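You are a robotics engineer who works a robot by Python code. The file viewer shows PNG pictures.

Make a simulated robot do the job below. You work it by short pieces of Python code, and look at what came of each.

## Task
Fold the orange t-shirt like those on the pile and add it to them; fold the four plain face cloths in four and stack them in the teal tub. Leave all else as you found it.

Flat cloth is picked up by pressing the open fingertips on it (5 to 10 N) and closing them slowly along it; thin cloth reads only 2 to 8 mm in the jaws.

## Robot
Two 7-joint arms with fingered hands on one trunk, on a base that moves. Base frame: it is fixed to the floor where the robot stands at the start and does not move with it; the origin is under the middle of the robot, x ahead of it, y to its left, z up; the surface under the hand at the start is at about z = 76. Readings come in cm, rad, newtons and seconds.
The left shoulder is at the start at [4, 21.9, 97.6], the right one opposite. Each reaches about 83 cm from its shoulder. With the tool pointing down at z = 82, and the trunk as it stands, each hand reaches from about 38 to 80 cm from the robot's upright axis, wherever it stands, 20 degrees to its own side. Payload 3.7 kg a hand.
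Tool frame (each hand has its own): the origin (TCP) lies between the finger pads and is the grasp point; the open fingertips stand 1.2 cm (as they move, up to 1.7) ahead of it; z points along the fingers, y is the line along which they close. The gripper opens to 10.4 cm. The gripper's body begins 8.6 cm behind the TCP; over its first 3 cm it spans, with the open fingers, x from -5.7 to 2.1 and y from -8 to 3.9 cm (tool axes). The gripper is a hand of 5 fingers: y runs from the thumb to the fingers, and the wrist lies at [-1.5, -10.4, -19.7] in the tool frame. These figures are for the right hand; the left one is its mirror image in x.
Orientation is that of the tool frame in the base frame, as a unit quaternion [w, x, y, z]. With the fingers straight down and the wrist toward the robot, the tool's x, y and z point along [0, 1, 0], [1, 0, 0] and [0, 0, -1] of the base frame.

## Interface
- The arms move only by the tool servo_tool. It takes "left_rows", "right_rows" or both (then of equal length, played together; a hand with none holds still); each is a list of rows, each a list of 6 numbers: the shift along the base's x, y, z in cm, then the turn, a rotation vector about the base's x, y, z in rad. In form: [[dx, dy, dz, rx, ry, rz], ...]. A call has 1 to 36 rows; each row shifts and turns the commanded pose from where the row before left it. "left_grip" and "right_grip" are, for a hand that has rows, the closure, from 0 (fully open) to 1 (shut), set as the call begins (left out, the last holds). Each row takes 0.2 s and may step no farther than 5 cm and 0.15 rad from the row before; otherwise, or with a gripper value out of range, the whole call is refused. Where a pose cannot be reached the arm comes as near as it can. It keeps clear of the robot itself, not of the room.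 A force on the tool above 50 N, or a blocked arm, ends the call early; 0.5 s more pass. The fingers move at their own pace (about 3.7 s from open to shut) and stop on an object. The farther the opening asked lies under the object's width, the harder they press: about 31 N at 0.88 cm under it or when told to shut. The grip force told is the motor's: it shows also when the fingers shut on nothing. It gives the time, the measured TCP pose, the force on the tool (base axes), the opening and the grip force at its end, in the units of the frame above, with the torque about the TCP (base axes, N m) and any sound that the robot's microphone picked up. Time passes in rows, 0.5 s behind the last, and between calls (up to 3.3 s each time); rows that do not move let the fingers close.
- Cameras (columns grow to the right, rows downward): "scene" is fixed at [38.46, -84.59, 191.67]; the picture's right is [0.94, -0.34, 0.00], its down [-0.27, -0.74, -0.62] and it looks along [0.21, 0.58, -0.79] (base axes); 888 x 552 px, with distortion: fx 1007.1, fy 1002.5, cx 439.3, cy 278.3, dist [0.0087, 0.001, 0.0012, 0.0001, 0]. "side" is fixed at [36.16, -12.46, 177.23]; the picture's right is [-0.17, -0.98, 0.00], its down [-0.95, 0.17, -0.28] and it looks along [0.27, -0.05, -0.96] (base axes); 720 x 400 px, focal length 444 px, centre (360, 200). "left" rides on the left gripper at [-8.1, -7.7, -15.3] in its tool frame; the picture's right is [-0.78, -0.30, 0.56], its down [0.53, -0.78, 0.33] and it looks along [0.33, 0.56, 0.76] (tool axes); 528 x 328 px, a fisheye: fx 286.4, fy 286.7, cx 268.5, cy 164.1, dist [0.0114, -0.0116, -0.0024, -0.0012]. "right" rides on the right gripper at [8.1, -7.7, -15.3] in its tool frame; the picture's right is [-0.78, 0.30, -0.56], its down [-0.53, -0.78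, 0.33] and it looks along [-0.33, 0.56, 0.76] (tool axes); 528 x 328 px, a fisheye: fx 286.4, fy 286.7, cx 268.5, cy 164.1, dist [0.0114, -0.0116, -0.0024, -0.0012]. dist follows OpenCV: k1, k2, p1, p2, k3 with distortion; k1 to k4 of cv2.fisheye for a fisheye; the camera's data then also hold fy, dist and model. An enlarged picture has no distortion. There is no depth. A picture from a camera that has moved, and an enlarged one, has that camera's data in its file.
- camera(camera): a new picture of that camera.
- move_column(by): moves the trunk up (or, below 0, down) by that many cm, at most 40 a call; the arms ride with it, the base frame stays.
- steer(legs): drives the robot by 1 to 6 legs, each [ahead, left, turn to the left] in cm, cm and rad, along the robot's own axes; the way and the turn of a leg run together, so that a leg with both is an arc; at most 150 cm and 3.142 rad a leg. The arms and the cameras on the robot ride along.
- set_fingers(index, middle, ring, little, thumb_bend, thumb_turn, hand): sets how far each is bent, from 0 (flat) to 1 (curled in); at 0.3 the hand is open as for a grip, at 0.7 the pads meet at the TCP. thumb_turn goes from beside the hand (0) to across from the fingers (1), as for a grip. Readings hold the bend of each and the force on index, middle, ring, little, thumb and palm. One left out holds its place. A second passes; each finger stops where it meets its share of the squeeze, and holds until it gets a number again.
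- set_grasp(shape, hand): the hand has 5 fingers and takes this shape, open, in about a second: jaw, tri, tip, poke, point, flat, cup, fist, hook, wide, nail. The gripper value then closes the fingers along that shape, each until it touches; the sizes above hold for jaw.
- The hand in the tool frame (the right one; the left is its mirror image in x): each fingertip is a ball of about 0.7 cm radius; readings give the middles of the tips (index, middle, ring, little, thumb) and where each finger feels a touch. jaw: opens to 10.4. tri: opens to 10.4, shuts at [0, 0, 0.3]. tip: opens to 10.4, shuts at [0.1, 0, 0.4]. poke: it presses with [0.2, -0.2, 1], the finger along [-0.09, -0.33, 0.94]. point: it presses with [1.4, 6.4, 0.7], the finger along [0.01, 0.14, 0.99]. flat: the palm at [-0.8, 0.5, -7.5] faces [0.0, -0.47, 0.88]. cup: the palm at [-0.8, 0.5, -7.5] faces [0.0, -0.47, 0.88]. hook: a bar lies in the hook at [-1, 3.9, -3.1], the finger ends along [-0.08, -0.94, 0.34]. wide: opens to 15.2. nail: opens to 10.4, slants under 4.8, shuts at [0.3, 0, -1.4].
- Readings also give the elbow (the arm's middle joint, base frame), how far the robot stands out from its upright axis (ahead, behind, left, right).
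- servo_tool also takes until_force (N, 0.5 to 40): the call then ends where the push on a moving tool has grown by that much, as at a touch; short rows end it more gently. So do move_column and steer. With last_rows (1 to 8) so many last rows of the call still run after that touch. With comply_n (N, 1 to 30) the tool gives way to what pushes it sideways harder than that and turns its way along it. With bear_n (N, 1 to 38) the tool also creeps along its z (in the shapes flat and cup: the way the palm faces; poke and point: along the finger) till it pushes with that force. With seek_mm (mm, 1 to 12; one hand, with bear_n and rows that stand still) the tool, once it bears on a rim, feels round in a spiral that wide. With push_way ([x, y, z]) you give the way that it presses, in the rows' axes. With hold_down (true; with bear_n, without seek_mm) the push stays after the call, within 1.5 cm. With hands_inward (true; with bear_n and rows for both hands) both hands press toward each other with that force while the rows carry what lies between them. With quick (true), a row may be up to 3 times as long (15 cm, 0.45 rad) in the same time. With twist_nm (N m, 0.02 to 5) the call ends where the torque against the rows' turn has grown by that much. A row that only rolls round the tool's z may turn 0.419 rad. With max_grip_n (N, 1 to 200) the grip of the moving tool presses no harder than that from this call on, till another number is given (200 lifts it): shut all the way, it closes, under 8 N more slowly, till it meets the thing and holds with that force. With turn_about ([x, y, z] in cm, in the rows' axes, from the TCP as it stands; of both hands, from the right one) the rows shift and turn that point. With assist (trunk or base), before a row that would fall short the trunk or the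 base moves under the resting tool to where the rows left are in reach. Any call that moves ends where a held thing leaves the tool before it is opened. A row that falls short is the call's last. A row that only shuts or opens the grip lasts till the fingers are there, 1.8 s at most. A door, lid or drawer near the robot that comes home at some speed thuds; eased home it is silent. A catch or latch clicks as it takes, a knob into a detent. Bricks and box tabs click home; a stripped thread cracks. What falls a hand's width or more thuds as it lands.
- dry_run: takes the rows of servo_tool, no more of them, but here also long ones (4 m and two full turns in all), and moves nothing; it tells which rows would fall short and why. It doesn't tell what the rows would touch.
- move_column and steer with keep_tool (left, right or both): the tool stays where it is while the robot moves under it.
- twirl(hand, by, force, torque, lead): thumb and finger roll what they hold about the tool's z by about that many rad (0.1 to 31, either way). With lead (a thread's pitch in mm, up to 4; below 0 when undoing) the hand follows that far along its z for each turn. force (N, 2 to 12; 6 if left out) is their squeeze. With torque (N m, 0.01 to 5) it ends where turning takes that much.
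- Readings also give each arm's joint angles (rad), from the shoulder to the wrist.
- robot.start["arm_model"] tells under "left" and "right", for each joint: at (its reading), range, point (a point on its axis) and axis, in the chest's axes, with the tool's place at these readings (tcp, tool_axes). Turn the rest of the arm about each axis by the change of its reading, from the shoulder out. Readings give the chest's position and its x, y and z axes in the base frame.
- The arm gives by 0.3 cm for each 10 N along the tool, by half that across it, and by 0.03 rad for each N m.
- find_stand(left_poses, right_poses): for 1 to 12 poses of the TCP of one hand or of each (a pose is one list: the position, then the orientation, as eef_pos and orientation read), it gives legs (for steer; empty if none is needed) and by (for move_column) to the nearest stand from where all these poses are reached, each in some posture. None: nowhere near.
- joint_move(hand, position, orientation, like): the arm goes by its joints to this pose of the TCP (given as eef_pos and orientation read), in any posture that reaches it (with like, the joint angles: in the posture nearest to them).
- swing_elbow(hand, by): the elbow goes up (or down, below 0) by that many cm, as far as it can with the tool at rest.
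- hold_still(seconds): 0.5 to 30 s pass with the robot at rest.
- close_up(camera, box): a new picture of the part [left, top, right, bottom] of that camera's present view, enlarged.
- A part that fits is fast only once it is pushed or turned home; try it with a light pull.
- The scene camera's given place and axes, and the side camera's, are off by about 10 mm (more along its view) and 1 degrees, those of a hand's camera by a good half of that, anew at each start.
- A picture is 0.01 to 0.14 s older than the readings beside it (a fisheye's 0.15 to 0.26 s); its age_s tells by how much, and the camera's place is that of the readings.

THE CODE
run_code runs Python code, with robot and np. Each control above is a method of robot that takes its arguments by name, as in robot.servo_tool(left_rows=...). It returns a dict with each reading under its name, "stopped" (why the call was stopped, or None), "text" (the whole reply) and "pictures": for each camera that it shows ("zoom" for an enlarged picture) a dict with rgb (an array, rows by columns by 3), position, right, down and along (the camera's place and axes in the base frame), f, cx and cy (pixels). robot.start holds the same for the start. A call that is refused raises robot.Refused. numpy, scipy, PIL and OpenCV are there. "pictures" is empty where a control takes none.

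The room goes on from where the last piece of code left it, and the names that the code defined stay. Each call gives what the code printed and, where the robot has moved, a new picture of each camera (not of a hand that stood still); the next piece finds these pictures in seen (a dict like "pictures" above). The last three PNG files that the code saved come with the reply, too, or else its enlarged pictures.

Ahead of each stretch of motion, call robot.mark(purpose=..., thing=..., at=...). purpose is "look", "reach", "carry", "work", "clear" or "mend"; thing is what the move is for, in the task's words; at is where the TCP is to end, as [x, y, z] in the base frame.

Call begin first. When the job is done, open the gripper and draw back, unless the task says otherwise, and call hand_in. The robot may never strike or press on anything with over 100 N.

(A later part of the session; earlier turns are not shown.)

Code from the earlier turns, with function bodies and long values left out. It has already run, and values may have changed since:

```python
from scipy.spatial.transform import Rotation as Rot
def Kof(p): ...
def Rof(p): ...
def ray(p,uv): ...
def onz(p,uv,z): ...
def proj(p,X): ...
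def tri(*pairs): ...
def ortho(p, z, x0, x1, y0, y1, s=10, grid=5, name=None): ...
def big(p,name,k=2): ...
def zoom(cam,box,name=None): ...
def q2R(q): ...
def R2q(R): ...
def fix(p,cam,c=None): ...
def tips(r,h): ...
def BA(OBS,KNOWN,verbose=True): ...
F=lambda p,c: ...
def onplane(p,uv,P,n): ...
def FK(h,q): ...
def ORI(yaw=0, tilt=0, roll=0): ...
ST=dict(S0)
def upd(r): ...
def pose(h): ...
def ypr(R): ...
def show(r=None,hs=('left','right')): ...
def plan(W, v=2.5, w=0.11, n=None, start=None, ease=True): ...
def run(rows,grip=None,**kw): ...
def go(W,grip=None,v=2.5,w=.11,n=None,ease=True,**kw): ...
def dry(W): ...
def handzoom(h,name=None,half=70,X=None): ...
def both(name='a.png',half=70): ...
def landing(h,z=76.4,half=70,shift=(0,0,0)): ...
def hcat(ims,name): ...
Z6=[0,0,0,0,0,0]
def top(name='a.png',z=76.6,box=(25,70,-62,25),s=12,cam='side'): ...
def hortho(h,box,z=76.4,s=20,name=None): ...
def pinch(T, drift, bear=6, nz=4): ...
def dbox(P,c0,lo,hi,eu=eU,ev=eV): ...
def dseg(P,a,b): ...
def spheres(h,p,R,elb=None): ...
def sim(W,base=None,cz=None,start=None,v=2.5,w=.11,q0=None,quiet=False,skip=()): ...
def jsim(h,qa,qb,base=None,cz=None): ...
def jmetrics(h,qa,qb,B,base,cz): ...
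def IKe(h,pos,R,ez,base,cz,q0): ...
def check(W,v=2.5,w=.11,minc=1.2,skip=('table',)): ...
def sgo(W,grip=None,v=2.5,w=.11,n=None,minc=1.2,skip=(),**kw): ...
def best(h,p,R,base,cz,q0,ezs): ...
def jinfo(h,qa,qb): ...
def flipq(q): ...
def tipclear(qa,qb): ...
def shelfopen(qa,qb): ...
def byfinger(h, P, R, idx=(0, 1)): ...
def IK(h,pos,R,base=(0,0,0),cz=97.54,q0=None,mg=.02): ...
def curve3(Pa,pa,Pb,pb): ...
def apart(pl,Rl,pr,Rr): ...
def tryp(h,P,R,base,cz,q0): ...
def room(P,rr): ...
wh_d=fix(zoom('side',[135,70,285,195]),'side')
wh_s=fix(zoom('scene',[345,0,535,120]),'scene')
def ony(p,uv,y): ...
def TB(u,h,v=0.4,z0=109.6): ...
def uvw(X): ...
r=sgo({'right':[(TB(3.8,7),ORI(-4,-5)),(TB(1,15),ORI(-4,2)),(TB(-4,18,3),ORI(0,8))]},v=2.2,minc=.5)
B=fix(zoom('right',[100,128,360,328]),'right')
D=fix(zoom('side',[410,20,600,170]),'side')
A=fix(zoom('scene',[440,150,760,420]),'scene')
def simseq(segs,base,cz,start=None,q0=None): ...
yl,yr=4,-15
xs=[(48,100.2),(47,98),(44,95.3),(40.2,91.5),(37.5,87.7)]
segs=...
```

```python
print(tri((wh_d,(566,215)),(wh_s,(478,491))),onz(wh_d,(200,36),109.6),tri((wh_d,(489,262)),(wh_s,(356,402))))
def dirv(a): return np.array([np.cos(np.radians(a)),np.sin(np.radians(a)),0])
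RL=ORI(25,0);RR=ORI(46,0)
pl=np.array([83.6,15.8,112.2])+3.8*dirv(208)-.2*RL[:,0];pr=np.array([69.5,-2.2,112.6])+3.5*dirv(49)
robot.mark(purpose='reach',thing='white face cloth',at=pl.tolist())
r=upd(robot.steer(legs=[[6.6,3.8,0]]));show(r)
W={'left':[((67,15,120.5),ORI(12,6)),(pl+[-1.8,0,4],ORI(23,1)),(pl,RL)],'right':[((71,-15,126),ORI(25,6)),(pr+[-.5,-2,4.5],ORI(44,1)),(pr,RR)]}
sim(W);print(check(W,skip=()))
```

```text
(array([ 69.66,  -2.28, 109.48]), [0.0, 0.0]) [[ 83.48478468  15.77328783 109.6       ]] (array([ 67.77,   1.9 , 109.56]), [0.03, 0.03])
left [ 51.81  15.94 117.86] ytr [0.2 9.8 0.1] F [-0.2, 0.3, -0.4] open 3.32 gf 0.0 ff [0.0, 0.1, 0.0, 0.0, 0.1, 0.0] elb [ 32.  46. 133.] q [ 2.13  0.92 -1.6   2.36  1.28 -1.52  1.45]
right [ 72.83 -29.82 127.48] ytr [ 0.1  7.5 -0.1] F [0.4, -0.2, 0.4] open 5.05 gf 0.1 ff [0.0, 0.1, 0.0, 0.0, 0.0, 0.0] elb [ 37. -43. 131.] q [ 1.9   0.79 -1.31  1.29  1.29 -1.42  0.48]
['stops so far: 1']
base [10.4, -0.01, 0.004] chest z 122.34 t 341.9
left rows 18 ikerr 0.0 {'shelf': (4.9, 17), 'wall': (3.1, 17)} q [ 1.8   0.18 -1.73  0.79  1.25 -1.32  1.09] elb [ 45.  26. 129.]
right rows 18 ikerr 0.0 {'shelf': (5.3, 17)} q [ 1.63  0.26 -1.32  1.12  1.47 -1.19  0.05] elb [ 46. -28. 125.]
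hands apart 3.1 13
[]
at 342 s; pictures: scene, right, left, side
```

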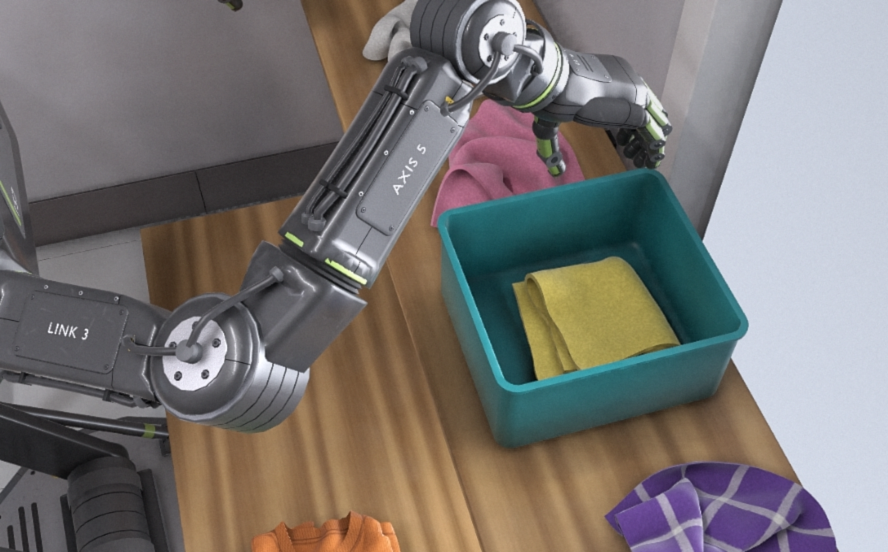

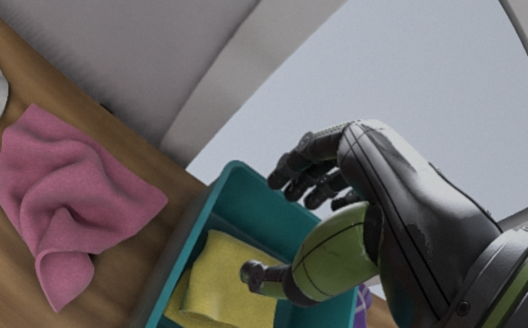

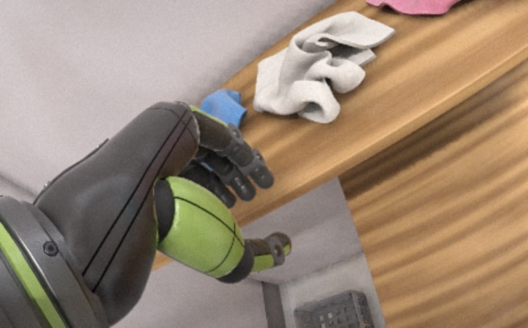

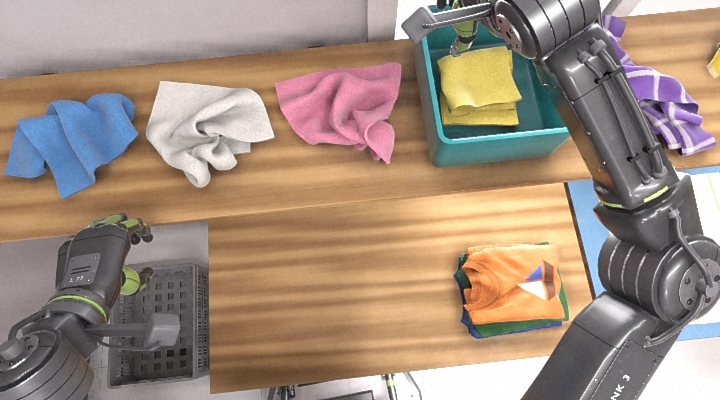

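```python
r=sgo(W,grip=.68,v=2.5)
hcat([landing('left',109.55,65),landing('right',109.6,65)],'a.png')
```

```text
left [ 80.15  13.83 112.26] ytr [24.9  0.1  0.3] F [-0.7, 0.5, -0.4] open 3.44 gf 0.1 ff [0.0, 0.1, 0.1, 0.0, 0.0, 0.1] elb [ 45.  27. 130.] q [ 1.81  0.22 -1.72  0.87  1.23 -1.35  1.12]
right [ 71.57   0.26 112.66] ytr [46.1  0.3  0.1] F [0.3, -0.4, 0.6] open 3.3 gf 0.0 ff [0.0, 0.0, 0.1, 0.0, 0.0, 0.1] elb [ 46. -29. 125.] q [ 1.63  0.28 -1.32  1.17  1.46 -1.19  0.09]
["left joints allow a turn about the tool's z of: [1.222, -0.524]", "right joints allow a turn about the tool's z of: [1.396, -0.698]", 'stops so far: 1']
base [10.37, -0.03, 0.004] chest z 122.36 t 346.6
at 347 s; pictures: scene, right, left, side, a.png
```

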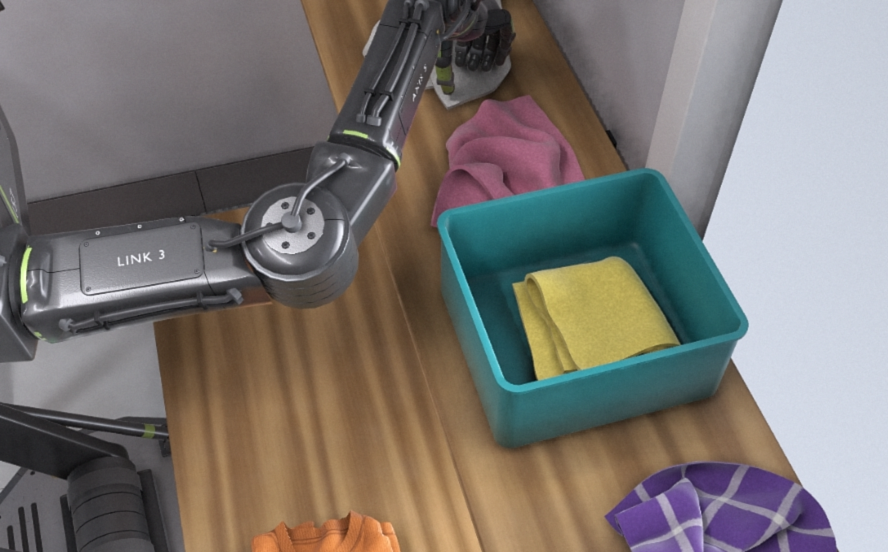

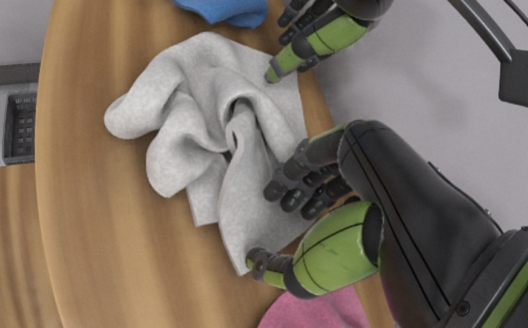

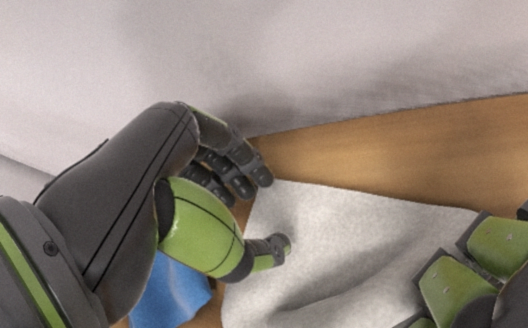

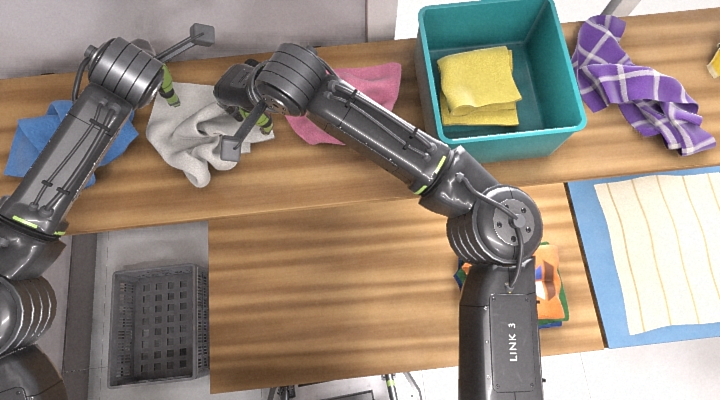

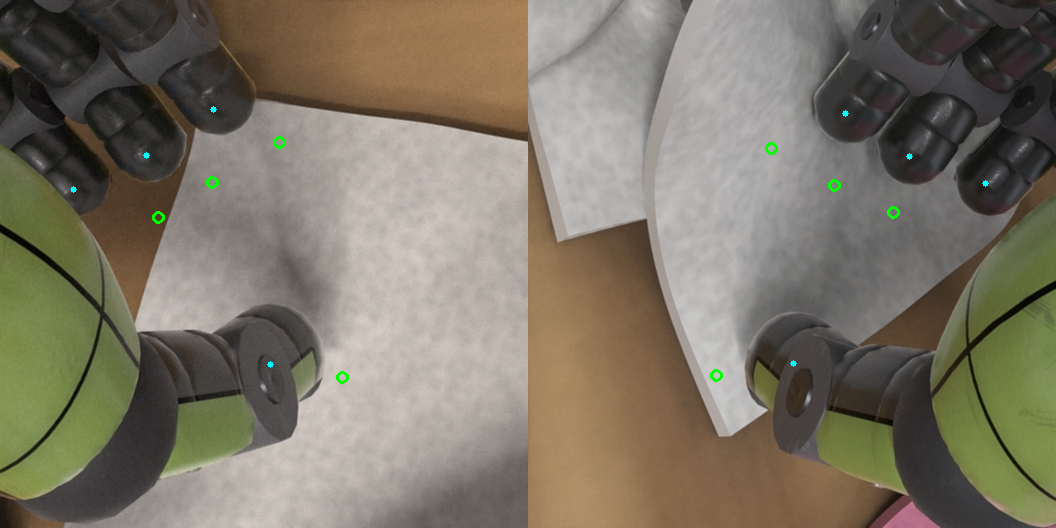

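```python
T={'left':(np.array([80.5,14.0,110.75]),RL),'right':(np.array([71.95,.25,110.9]),RR)}
r=run(plan({h:[T[h]] for h in T},v=.8))
r=run({h:[Z6]*4 for h in T},bear_n=6);show(r)
both('a.png',65)
r=run({h:[Z6]*8 for h in T},grip=1.0,bear_n=6);show(r)
both('b.png',65)
robot.mark(purpose='carry',thing='white face cloth',at=[47,-15,104])
r=sgo({'left':[((79.5,14,115),ORI(25,1))],'right':[((71.3,-.2,115),ORI(48,1))]},v=1.5)
```

```text
left [ 80.38  13.93 111.14] ytr [25.   0.1 -0.4] F [-0.3, -0.1, 5.2] open 3.35 gf 0.2 ff [0.1, 0.0, 0.1, 0.0, 0.0, 0.0] elb [ 45.  27. 129.] q [ 1.78  0.22 -1.72  0.86  1.22 -1.32  1.13]
right [ 71.91   0.35 111.34] ytr [46.1  0.3 -0. ] F [-1.1, -0.9, 6.8] open 3.22 gf 0.0 ff [0.0, 0.1, 0.1, 0.0, 0.1, 0.0] elb [ 46. -29. 124.] q [ 1.61  0.27 -1.32  1.15  1.45 -1.17  0.07]
["left joints allow a turn about the tool's z of: [1.222, -0.524]", "right joints allow a turn about the tool's z of: [1.396, -0.698]", 'stops so far: 1']
base [10.37, -0.03, 0.003] chest z 122.34 t 348.9
left [ 80.42  13.95 111.16] ytr [24.9  0.1 -0.4] F [-1.4, 0.5, 5.5] open 0.0 gf 30.6 ff [0.1, 0.0, 0.0, 0.1, 0.0, 0.0] elb [ 45.  27. 129.] q [ 1.78  0.22 -1.72  0.86  1.22 -1.32  1.13]
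right [ 71.89   0.31 111.19] ytr [46.1 -0.  -0.3] F [0.6, -0.3, 6.2] open 0.0 gf 31.6 ff [0.0, 0.0, 0.1, 0.0, 0.0, 0.1] elb [ 46. -29. 124.] q [ 1.61  0.27 -1.32  1.15  1.44 -1.18  0.07]
["left joints allow a turn about the tool's z of: [1.222, -0.524]", "right joints allow a turn about the tool's z of: [1.396, -0.698]", 'stops so far: 1']
base [10.37, -0.03, 0.004] chest z 122.34 t 352.3
left [ 79.57  14.   114.63] ytr [25.   1.   0.2] F [-0.3, 0.2, -0.3] open 0.0 gf 31.1 ff [0.0, 0.0, 0.0, 0.0, 0.0, 0.0] elb [ 45.  27. 131.] q [ 1.84  0.24 -1.69  0.91  1.22 -1.39  1.13]
right [ 71.32  -0.22 114.63] ytr [47.9  0.7  0.4] F [0.4, -0.1, 0.6] open 0.0 gf 22.6 ff [0.1, 0.1, 0.0, 0.1, 0.1, 0.0] elb [ 45. -29. 125.] q [ 1.65  0.29 -1.27  1.16  1.49 -1.23  0.04]
["left joints allow a turn about the tool's z of: [1.396, -0.524]", "right joints allow a turn about the tool's z of: [1.571, -0.698]", 'stops so far: 1']
base [10.37, -0.03, 0.004] chest z 122.34 t 353.8
at 354 s; pictures: scene, right, left, side, a.png, b.png
```

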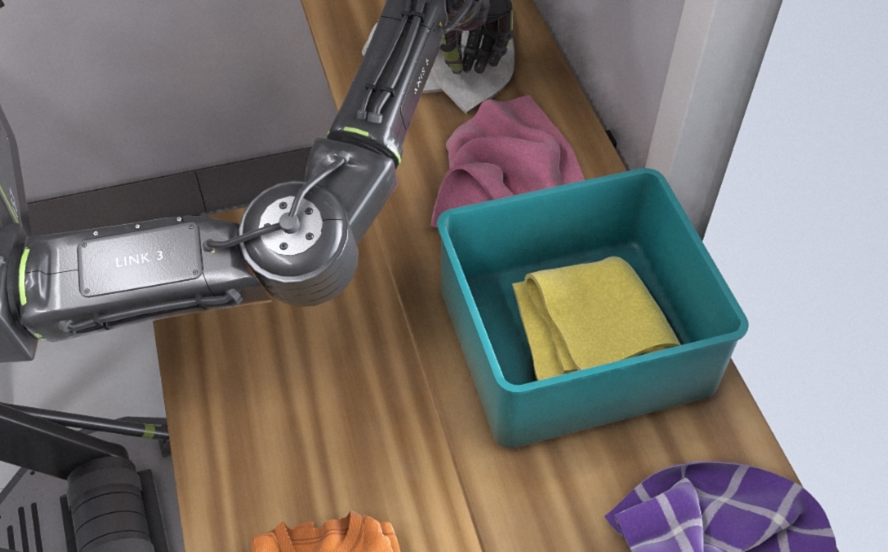

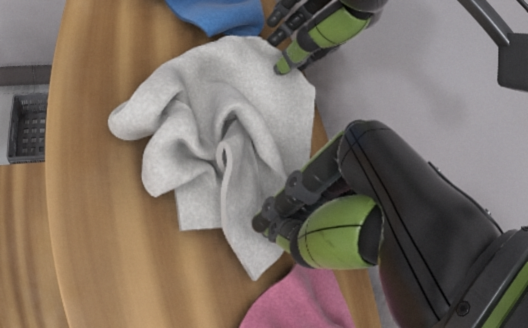

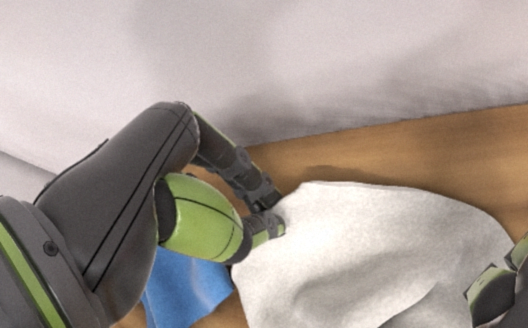

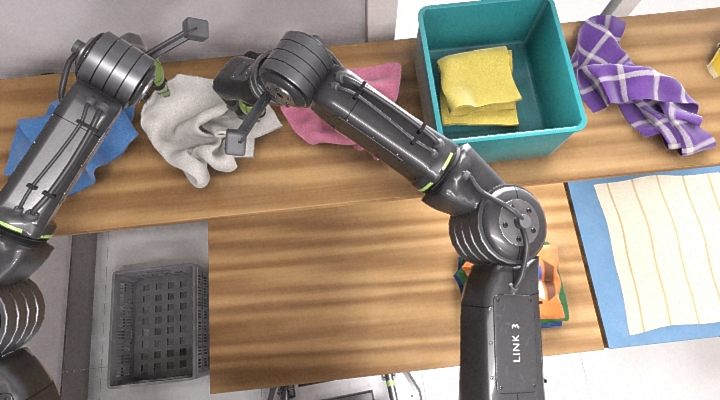

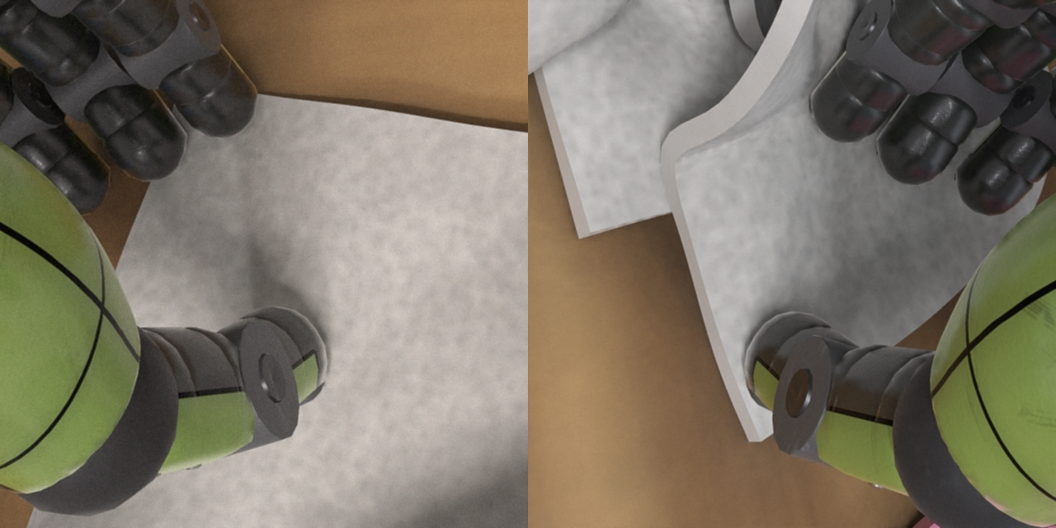

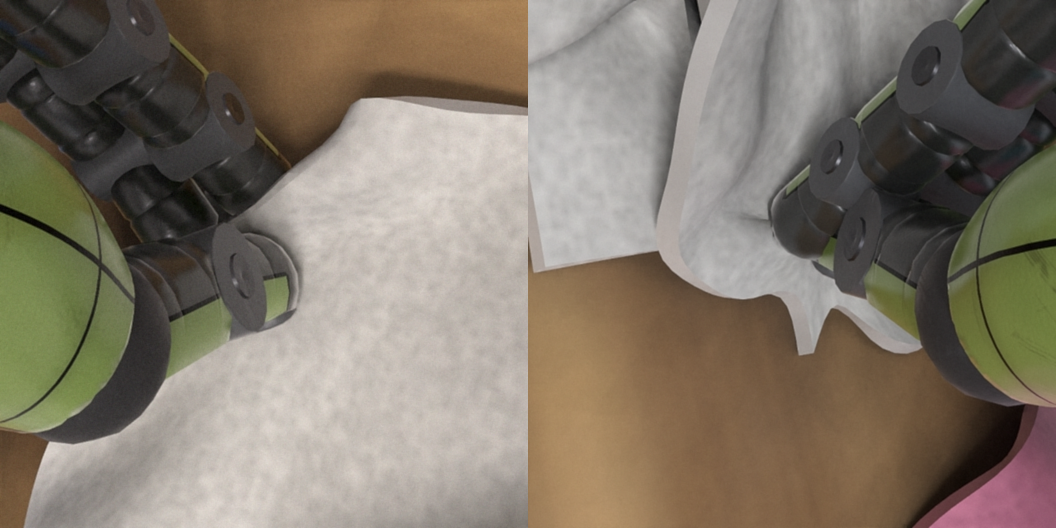

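```python
print(ST['right_fingertips'],ST['right_bend'],ST['left_fingertips'])
B=fix(zoom('right',[150,128,350,328]),'right');A=fix(zoom('scene',[410,30,560,140]),'scene');hcat([B['rgb'],A['rgb']],'a.png')
hortho('right',(62,84,-10,12),z=110.2,s=26,name='b.png');
```

```text
[[0.64, 0.19, 0.46], [-1.11, 0.3, 0.37], [-2.66, 0.35, 0.12], [-4.3, 0.54, -1.25], [-0.18, -0.29, 0.2]] [0.71, 0.71, 0.71, 0.71, 0.7, 1.0] [[-0.58, 0.45, 0.48], [0.59, 0.57, 0.45], [2.72, -0.03, -0.01], [4.23, 0.15, -1.16], [-0.14, -1.1, 0.29]]
at 354 s; pictures: a.png, b.png
```

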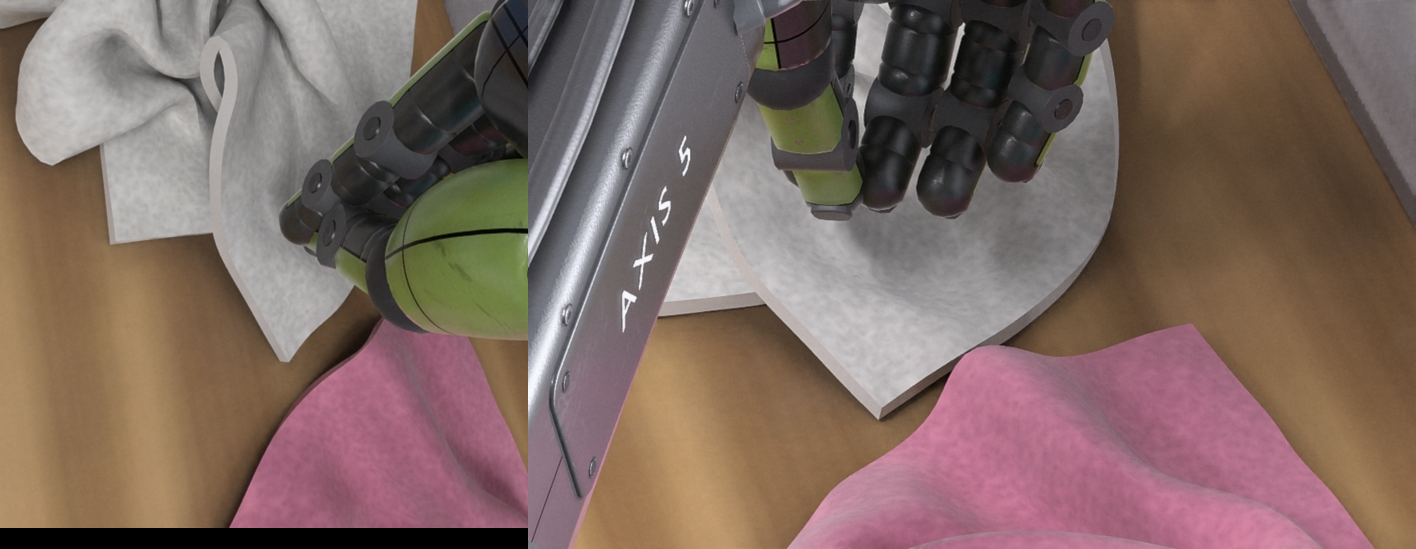

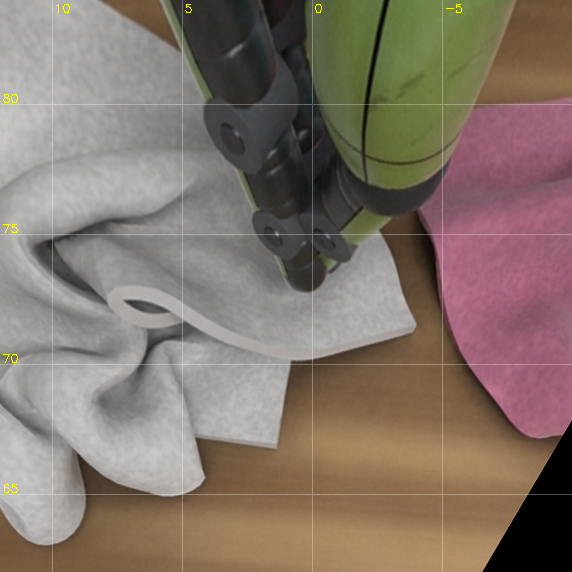

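```python
def gap(h):
    f=np.array(ST[h+'_fingertips']);return round(float(f[:2,1].mean()-f[4,1]),2)
RR=ORI(40,5);P=np.array([72.0,-2.7,111.5])+2.55*dirv(40)
robot.mark(purpose='mend',thing='white face cloth',at=P.tolist())
r=sgo({'right':[(P+[-.3,0,2.2],ORI(42,4)),(P,RR)]},grip=.64,v=.55)
r=run({'right':[Z6]*4},bear_n=7);show(r,['right'])
handzoom('right','a.png',65)
r=run({'right':[Z6]*9},grip=1.0,bear_n=7);show(r,['right']);print(gap('left'),gap('right'))
handzoom('right','b.png',65);
```

```text
right [ 74.05  -1.08 111.5 ] ytr [40.1  5.2 -0.2] F [0.6, -0.2, 0.8] open 3.85 gf 0.0 ff [0.0, 0.1, 0.1, 0.0, 0.0, 0.1] elb [ 45. -30. 123.] q [ 1.58  0.33 -1.3   1.2   1.35 -1.1   0.18]
["right joints allow a turn about the tool's z of: [1.571, -0.873]", 'stops so far: 1']
base [10.37, -0.03, 0.004] chest z 122.34 t 356.3
right [ 73.98  -1.11 111.38] ytr [40.1  5.1 -0.1] F [-0.7, -1.0, 7.2] open 3.58 gf 0.1 ff [0.1, 0.0, 0.0, 0.1, 0.0, 0.1] elb [ 45. -30. 123.] q [ 1.58  0.32 -1.3   1.2   1.35 -1.1   0.18]
["right joints allow a turn about the tool's z of: [1.571, -0.873]", 'stops so far: 1']
base [10.37, -0.03, 0.003] chest z 122.35 t 357.3
right [ 74.08  -1.04 111.16] ytr [40.2  5.6 -0.2] F [0.8, -0.1, 6.8] open 0.0 gf 31.2 ff [0.0, 0.1, 0.0, 0.0, 0.0, 0.0] elb [ 45. -30. 123.] q [ 1.57  0.33 -1.3   1.21  1.34 -1.09  0.18]
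["right joints allow a turn about the tool's z of: [1.571, -0.873]", 'stops so far: 1']
base [10.37, -0.03, 0.004] chest z 122.35 t 361.2
1.61 0.62
at 361 s; pictures: scene, right, side, a.png, b.png
```

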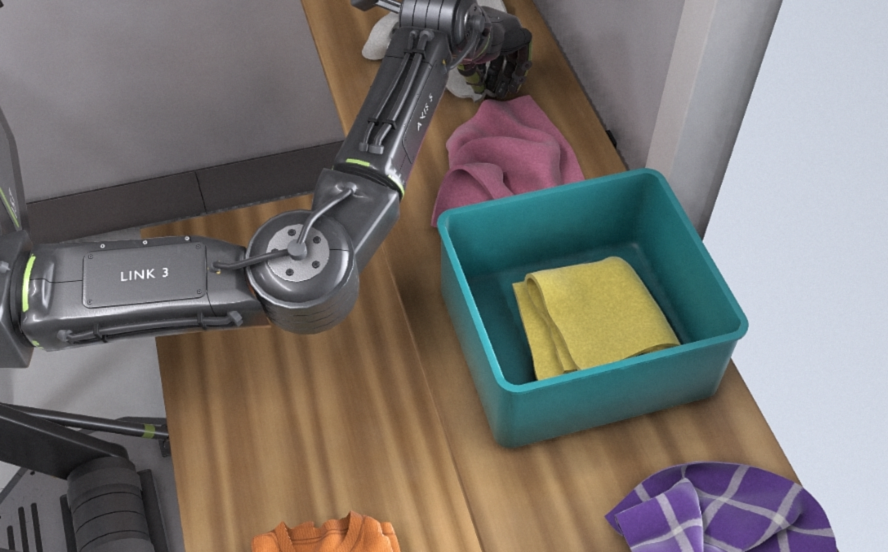

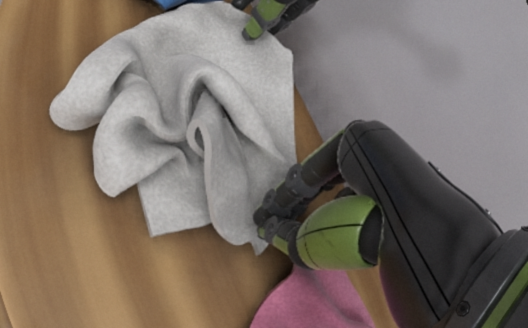

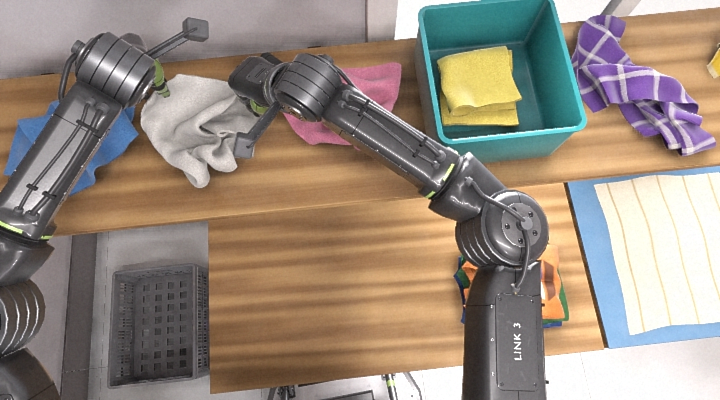

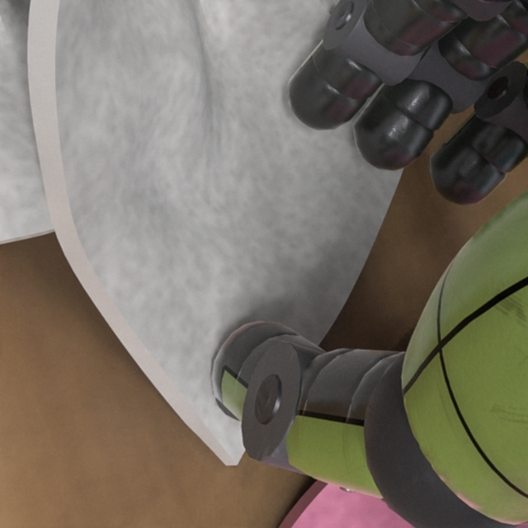

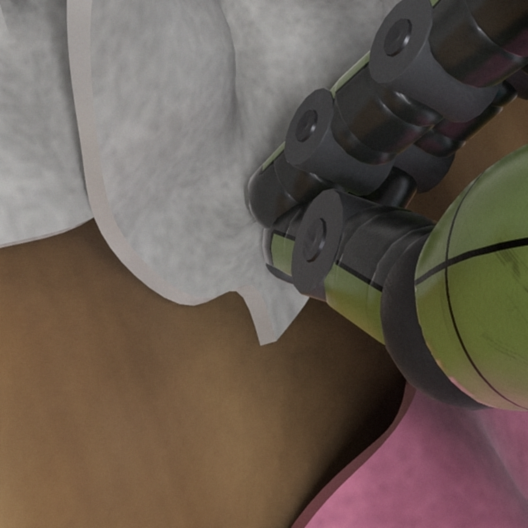

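```python
r=sgo({'right':[((73.9,-1.1,113.6),RR)]},v=1);print(gap('right'))
B=fix(zoom('right',[150,128,350,328]),'right');A=fix(zoom('scene',[410,30,560,140]),'scene');hcat([B['rgb'],A['rgb']],'a.png')
hortho('right',(62,84,-10,12),z=110.2,s=26,name='b.png');
```

```text
right [ 73.96  -1.08 113.15] ytr [39.5  4.4  0.1] F [0.4, -0.1, 0.0] open 0.0 gf 28.2 ff [0.1, 0.0, 0.1, 0.0, 0.1, 0.1] elb [ 45. -30. 124.] q [ 1.61  0.31 -1.28  1.18  1.36 -1.14  0.18]
["right joints allow a turn about the tool's z of: [1.396, -0.873]", 'stops so far: 1']
base [10.37, -0.03, 0.004] chest z 122.34 t 362.4
-0.24
at 363 s; pictures: scene, right, side, a.png, b.png
```

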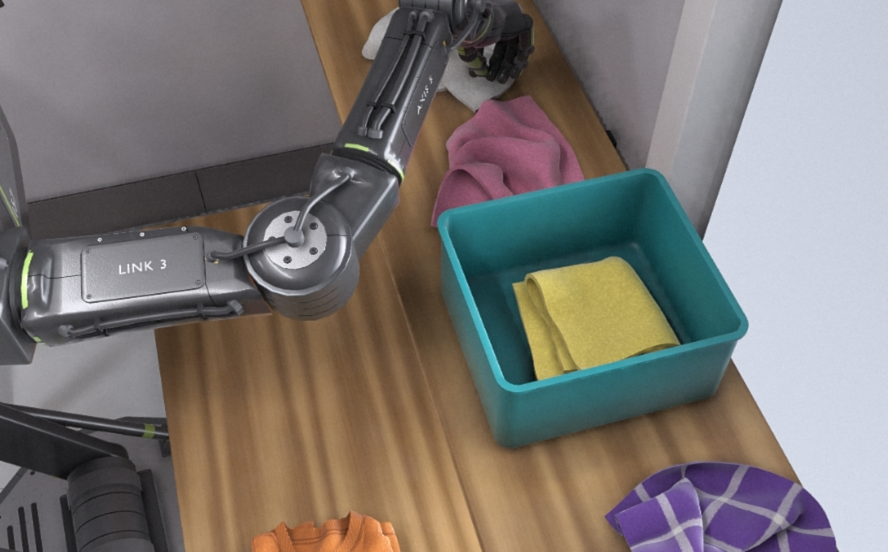

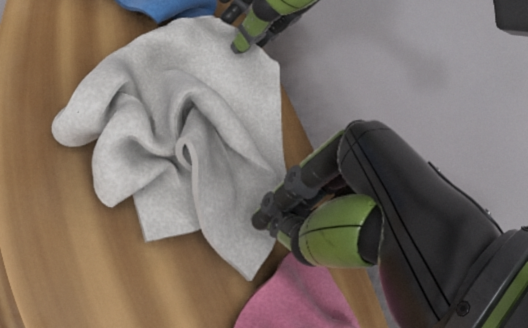

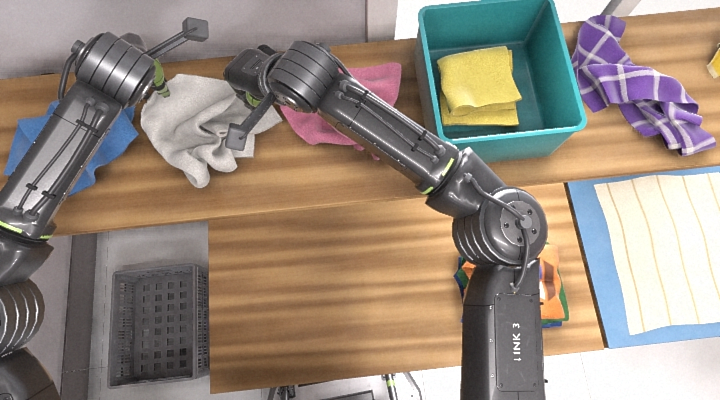

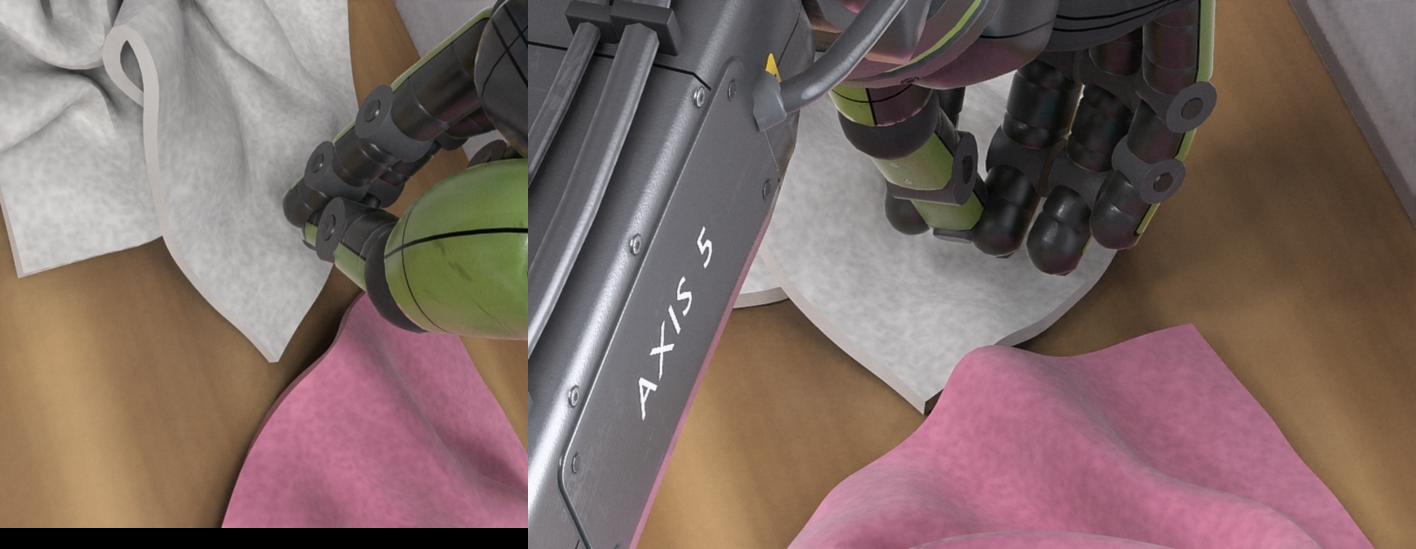

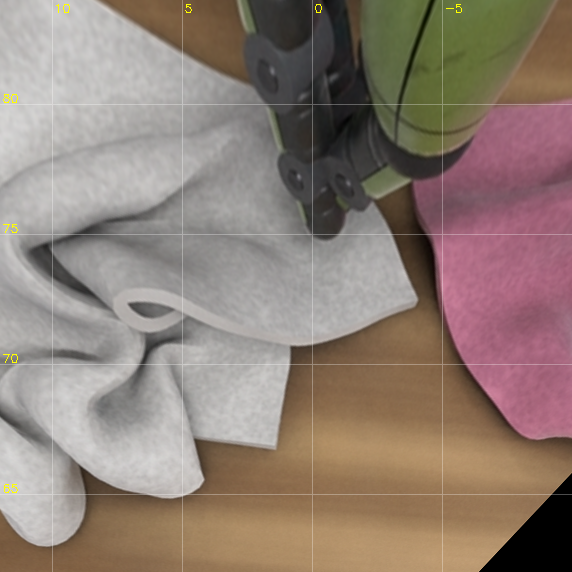

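```python
W={'left':[((76,13,124),ORI(22,6)),((66,11,135),ORI(15,14)),((52,8,134),ORI(8,14)),((46,6,122),ORI(3,10)),((45,5,113),ORI(0,8))],
   'right':[((70,-6,120),ORI(35,6)),((60,-12,124),ORI(25,8)),((48,-15,117),ORI(12,5,10)),((47,-14,103),ORI(4,2,28)),((48,-13,94),ORI(0,0,45))]}
sim(W);bad=check(W,skip=());print(bad)
if not bad:
    robot.mark(purpose='carry',thing='white face cloth',at=[45,5,113])
    r=sgo(W,grip={'right':.62},v=2.5);print(gap('left'))
```

```text
left rows 31 ikerr 0.0 {'wall': (4.3, 0)} q [ 2.06  0.45 -1.6   2.43  1.28 -1.66  1.97] elb [ 40.  34. 136.]
right rows 31 ikerr 0.7 {'shelf': (4.1, 23), 'tub': (5.9, 0)} q [ 0.48  1.25 -1.01  2.31  0.56 -0.5   1.58] elb [ 21. -51. 113.]
hands apart 5.0 0
[('right', 22, 'ik', 0.6, [1.24, 1.23, -1.07, 2.49, 1.15, -1.17, 1.3]), ('right', 23, 'ik', 0.7, [1.05, 1.24, -0.99, 2.49, 1.06, -1.11, 1.32]), ('right', 24, 'ik', 0.6, [0.9, 1.25, -0.95, 2.49, 0.97, -1.04, 1.35])]
at 363 s; pictures: none, as the robot has not moved
```

```python
W={'left':[((76,13,124),ORI(22,6)),((66,12,135),ORI(15,14)),((53,10,134),ORI(8,14)),((47,8,122),ORI(3,8)),((46,7,113),ORI(0,4))],
   'right':[((70,-6,120),ORI(35,6)),((61,-11,124),ORI(25,8)),((51,-12,118),ORI(12,0,8)),((49.5,-11,103),ORI(4,-4,25)),((50,-11,93),ORI(0,-2,45))]}
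sim(W);bad=check(W,skip=());print(bad)
if not bad:
    robot.mark(purpose='carry',thing='white face cloth',at=[46,7,113])
    r=sgo(W,grip={'right':.62},v=2.5);print(gap('left'))
```

```text
left rows 31 ikerr 0.0 {'wall': (4.3, 0)} q [ 2.04  0.56 -1.59  2.4   1.32 -1.62  1.83] elb [ 39.  37. 135.]
right rows 31 ikerr 0.0 {'shelf': (1.5, 22), 'tub': (5.9, 0)} q [ 0.82  1.17 -1.36  2.23  0.51 -0.51  1.73] elb [ 25. -50. 113.]
hands apart 5.0 0
[]
left [ 45.85   6.93 113.05] ytr [ 0.2  4.  -0.3] F [-0.2, 0.4, -0.7] open 0.0 gf 31.1 ff [0.1, 0.0, 0.0, 0.0, 0.1, 0.1] elb [ 38.  37. 137.] q [ 2.11  0.57 -1.64  2.42  1.35 -1.57  1.86]
right [ 49.97 -11.07  92.97] ytr [ 0.1 -2.  45. ] F [0.3, -0.7, -0.8] open 3.84 gf 0.1 ff [0.0, 0.1, 0.0, 0.2, 0.1, 0.0] elb [ 25. -51. 113.] q [ 0.83  1.17 -1.36  2.24  0.49 -0.52  1.74]
["left joints allow a turn about the tool's z of: [4.538, -2.094]", "right joints allow a turn about the tool's z of: [2.094, -6.283]", 'stops so far: 1']
base [10.37, -0.03, 0.004] chest z 122.31 t 370.3
1.62
at 370 s; pictures: scene, right, left, side
```

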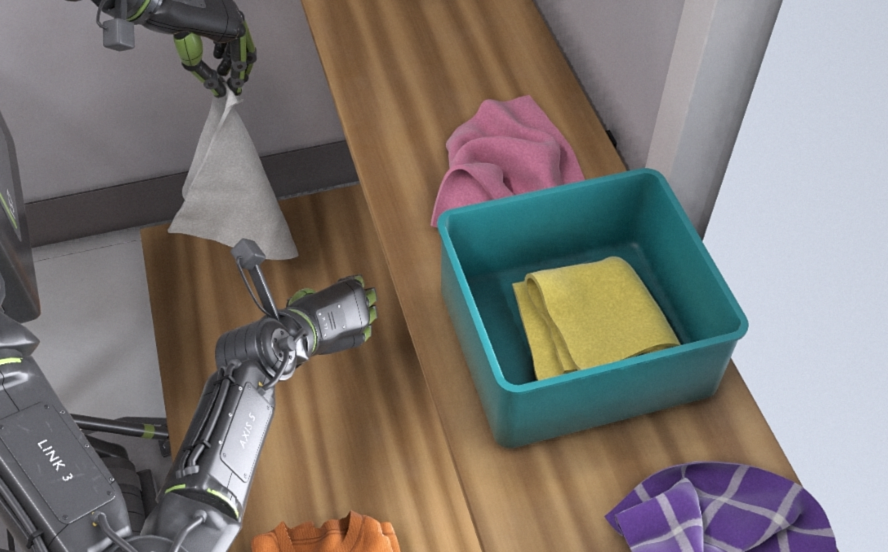

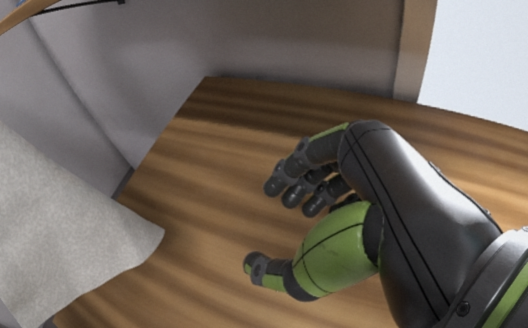

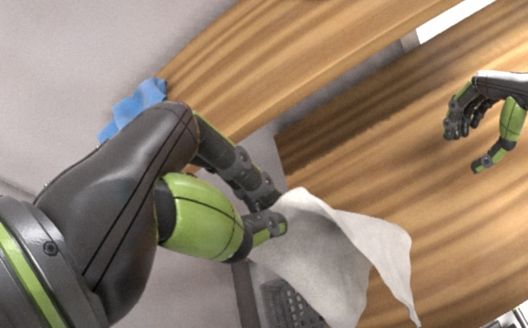

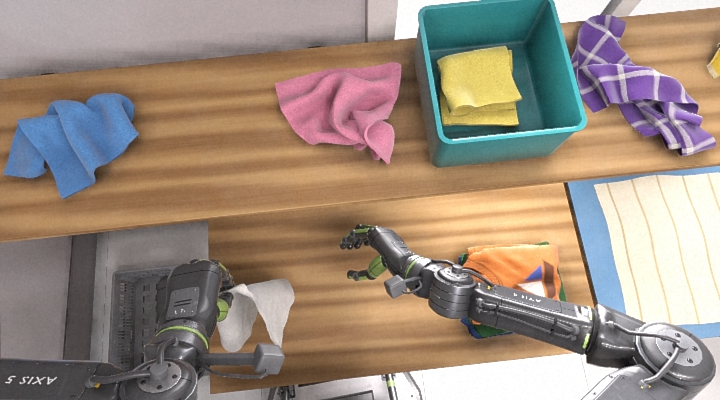

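```python
ZS=fix(zoom('scene',[140,80,330,280]),'scene');ZD=fix(zoom('side',[200,260,320,370]),'side');hcat([ZS['rgb'],ZD['rgb']],'a.png')
ZL=fix(zoom('left',[250,158,440,328]),'left');ZR=fix(zoom('right',[0,110,200,328]),'right');hcat([ZL['rgb'],ZR['rgb']],'b.png')
```

```text
at 374 s; pictures: a.png, b.png
```

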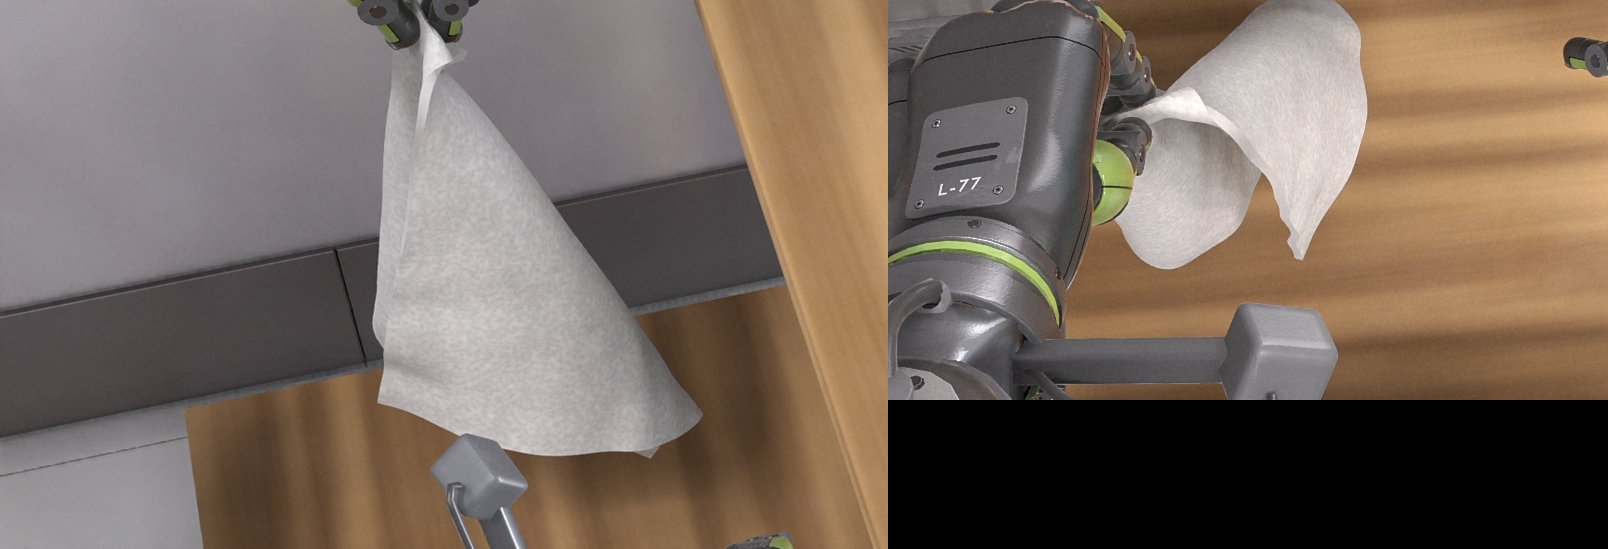

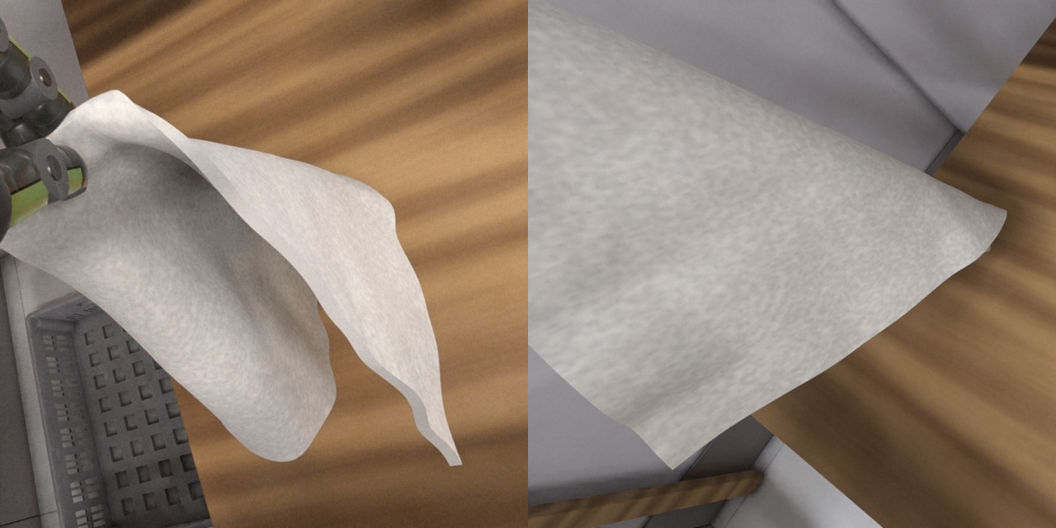

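```python
C=tri((ZS,(378,402)),(ZD,(410,260)),(ZL,(456,465)),(ZR,(144,470)));print(C)
print('edge');[print(x) for x in curve3(ZL,[(435,440),(412,400),(365,362),(320,300)],ZS,[(378,402),(384,365),(390,310),(400,250),(410,190),(420,130)])]
print('hem');[print(x) for x in curve3(ZS,[(400,408),(430,422),(460,433),(560,455)],ZD,np.array([(1300,260),(1312,235),(1335,200),(1355,165),(1367,110),(1360,50)])-[888,0])]
Pl=pose('left')[0];base=ST['robot x, y, heading'];cz=ST['chest position'][2]
for d in (35,50,65):
  for pl in ([46,7,113],[49,9,113]):
    Rz=Rot.from_euler('z',d,degrees=True).as_matrix();c=np.array(pl)+Rz@(C[0]-Pl)
    ql,el,_=IK('left',pl,ORI(d,4),base,cz,ST['left_joint angles'])
    for roll in (65,):
        R=ORI(d-95,0,roll);q,e,pts=IK('right',c+[0,0,2.3],R,base,cz,ST['right_joint angles'])
        print(d,pl,'L',round(el,1),ql.round(2),'corner',c.round(1),'R',round(e,1),q.round(2),'elb',pts[3].round(0),'wr',pts[5].round(0))
```

```text
(array([37.42,  2.72, 95.76]), [2.56, 2.56, 2.61, 2.07])
edge
(array([37.74,  3.11, 94.23]), [2.1, 2.1])
(array([38.48,  3.35, 93.72]), [1.36, 1.36])
(array([39.47,  4.64, 92.23]), [0.4, 0.4])
(array([41.3 ,  4.07, 98.11]), [0.0, 0.0])
hem
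(array([40.76,  3.98, 92.21]), [0.0, 0.0])
(array([41.9 ,  3.05, 91.76]), [0.0, 0.0])
(array([43.08,  2.12, 91.52]), [0.0, 0.0])
(array([47.33,  0.78, 89.65]), [0.0, 0.0])
35 [46, 7, 113] L 0.0 [ 2.17  0.3  -1.72  2.21  1.59 -1.82  2.41] corner [41.5 -1.3 95.7] R 0.0 [ 0.12  0.24 -1.42  2.35 -1.14 -1.85  2.38] elb [ 19. -27.  91.] wr [ 20.  -1. 105.]
35 [49, 9, 113] L 0.0 [ 2.13  0.38 -1.74  2.18  1.5  -1.82  2.3 ] corner [44.5  0.7 95.7] R 0.0 [ 0.24  0.18 -1.39  2.26 -1.03 -1.87  2.4 ] elb [ 22. -26.  92.] wr [ 23.   1. 105.]
50 [46, 7, 113] L 0.0 [ 2.19  0.21 -1.77  2.1   1.73 -1.87  2.61] corner [43.8 -2.2 95.7] R 0.0 [ 0.18  0.48 -1.3   2.47 -0.85 -1.56  2.38] elb [ 20. -35.  94.] wr [ 23.  -8. 105.]
50 [49, 9, 113] L 0.0 [ 2.15  0.3  -1.78  2.06  1.64 -1.89  2.5 ] corner [46.8 -0.2 95.7] R 0.0 [ 0.27  0.41 -1.28  2.38 -0.76 -1.57  2.39] elb [ 23. -33.  94.] wr [ 26.  -6. 105.]
65 [46, 7, 113] L 0.0 [ 2.21  0.15 -1.83  1.98  1.88 -1.89  2.78] corner [46.3 -2.4 95.7] R 0.0 [ 0.26  0.71 -1.17  2.48 -0.52 -1.2   2.39] elb [ 22. -41.  98.] wr [ 28. -13. 105.]
65 [49, 9, 113] L 0.0 [ 2.16  0.22 -1.83  1.94  1.78 -1.93  2.68] corner [49.3 -0.4 95.7] R 0.0 [ 0.35  0.62 -1.15  2.39 -0.44 -1.21  2.36] elb [ 25. -39.  98.] wr [ 31. -11. 105.]
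at 374 s; pictures: none, as the robot has not moved
```

```python
import itertools
V={'S':(ZS,(378,402)),'D':(ZD,(410,260)),'L':(ZL,(456,465)),'R':(ZR,(144,470))}
for a,b in itertools.combinations(V,2): print(a,b,tri(V[a],V[b]))
ZS=fix(zoom('scene',[140,80,330,280]),'scene');ZD=fix(zoom('side',[200,260,320,370]),'side');hcat([ZS['rgb'],ZD['rgb']],'a.png')
ZL=fix(zoom('left',[250,158,440,328]),'left');ZR=fix(zoom('right',[0,110,200,328]),'right');hcat([ZL['rgb'],ZR['rgb']],'b.png')
```

```text
S D (array([39.77,  4.88, 92.02]), [0.09, 0.09])
S L (array([37.29,  2.64, 94.98]), [2.55, 2.55])
S R (array([ 39.41,  -5.9 , 102.94]), [0.7, 0.7])
D L (array([ 37.89,  -3.16, 137.38]), [0.68, 0.68])
D R (array([37.54,  2.95, 96.18]), [2.29, 2.29])
L R (array([34.89,  2.99, 94.96]), [0.15, 0.15])
at 378 s; pictures: a.png, b.png
```

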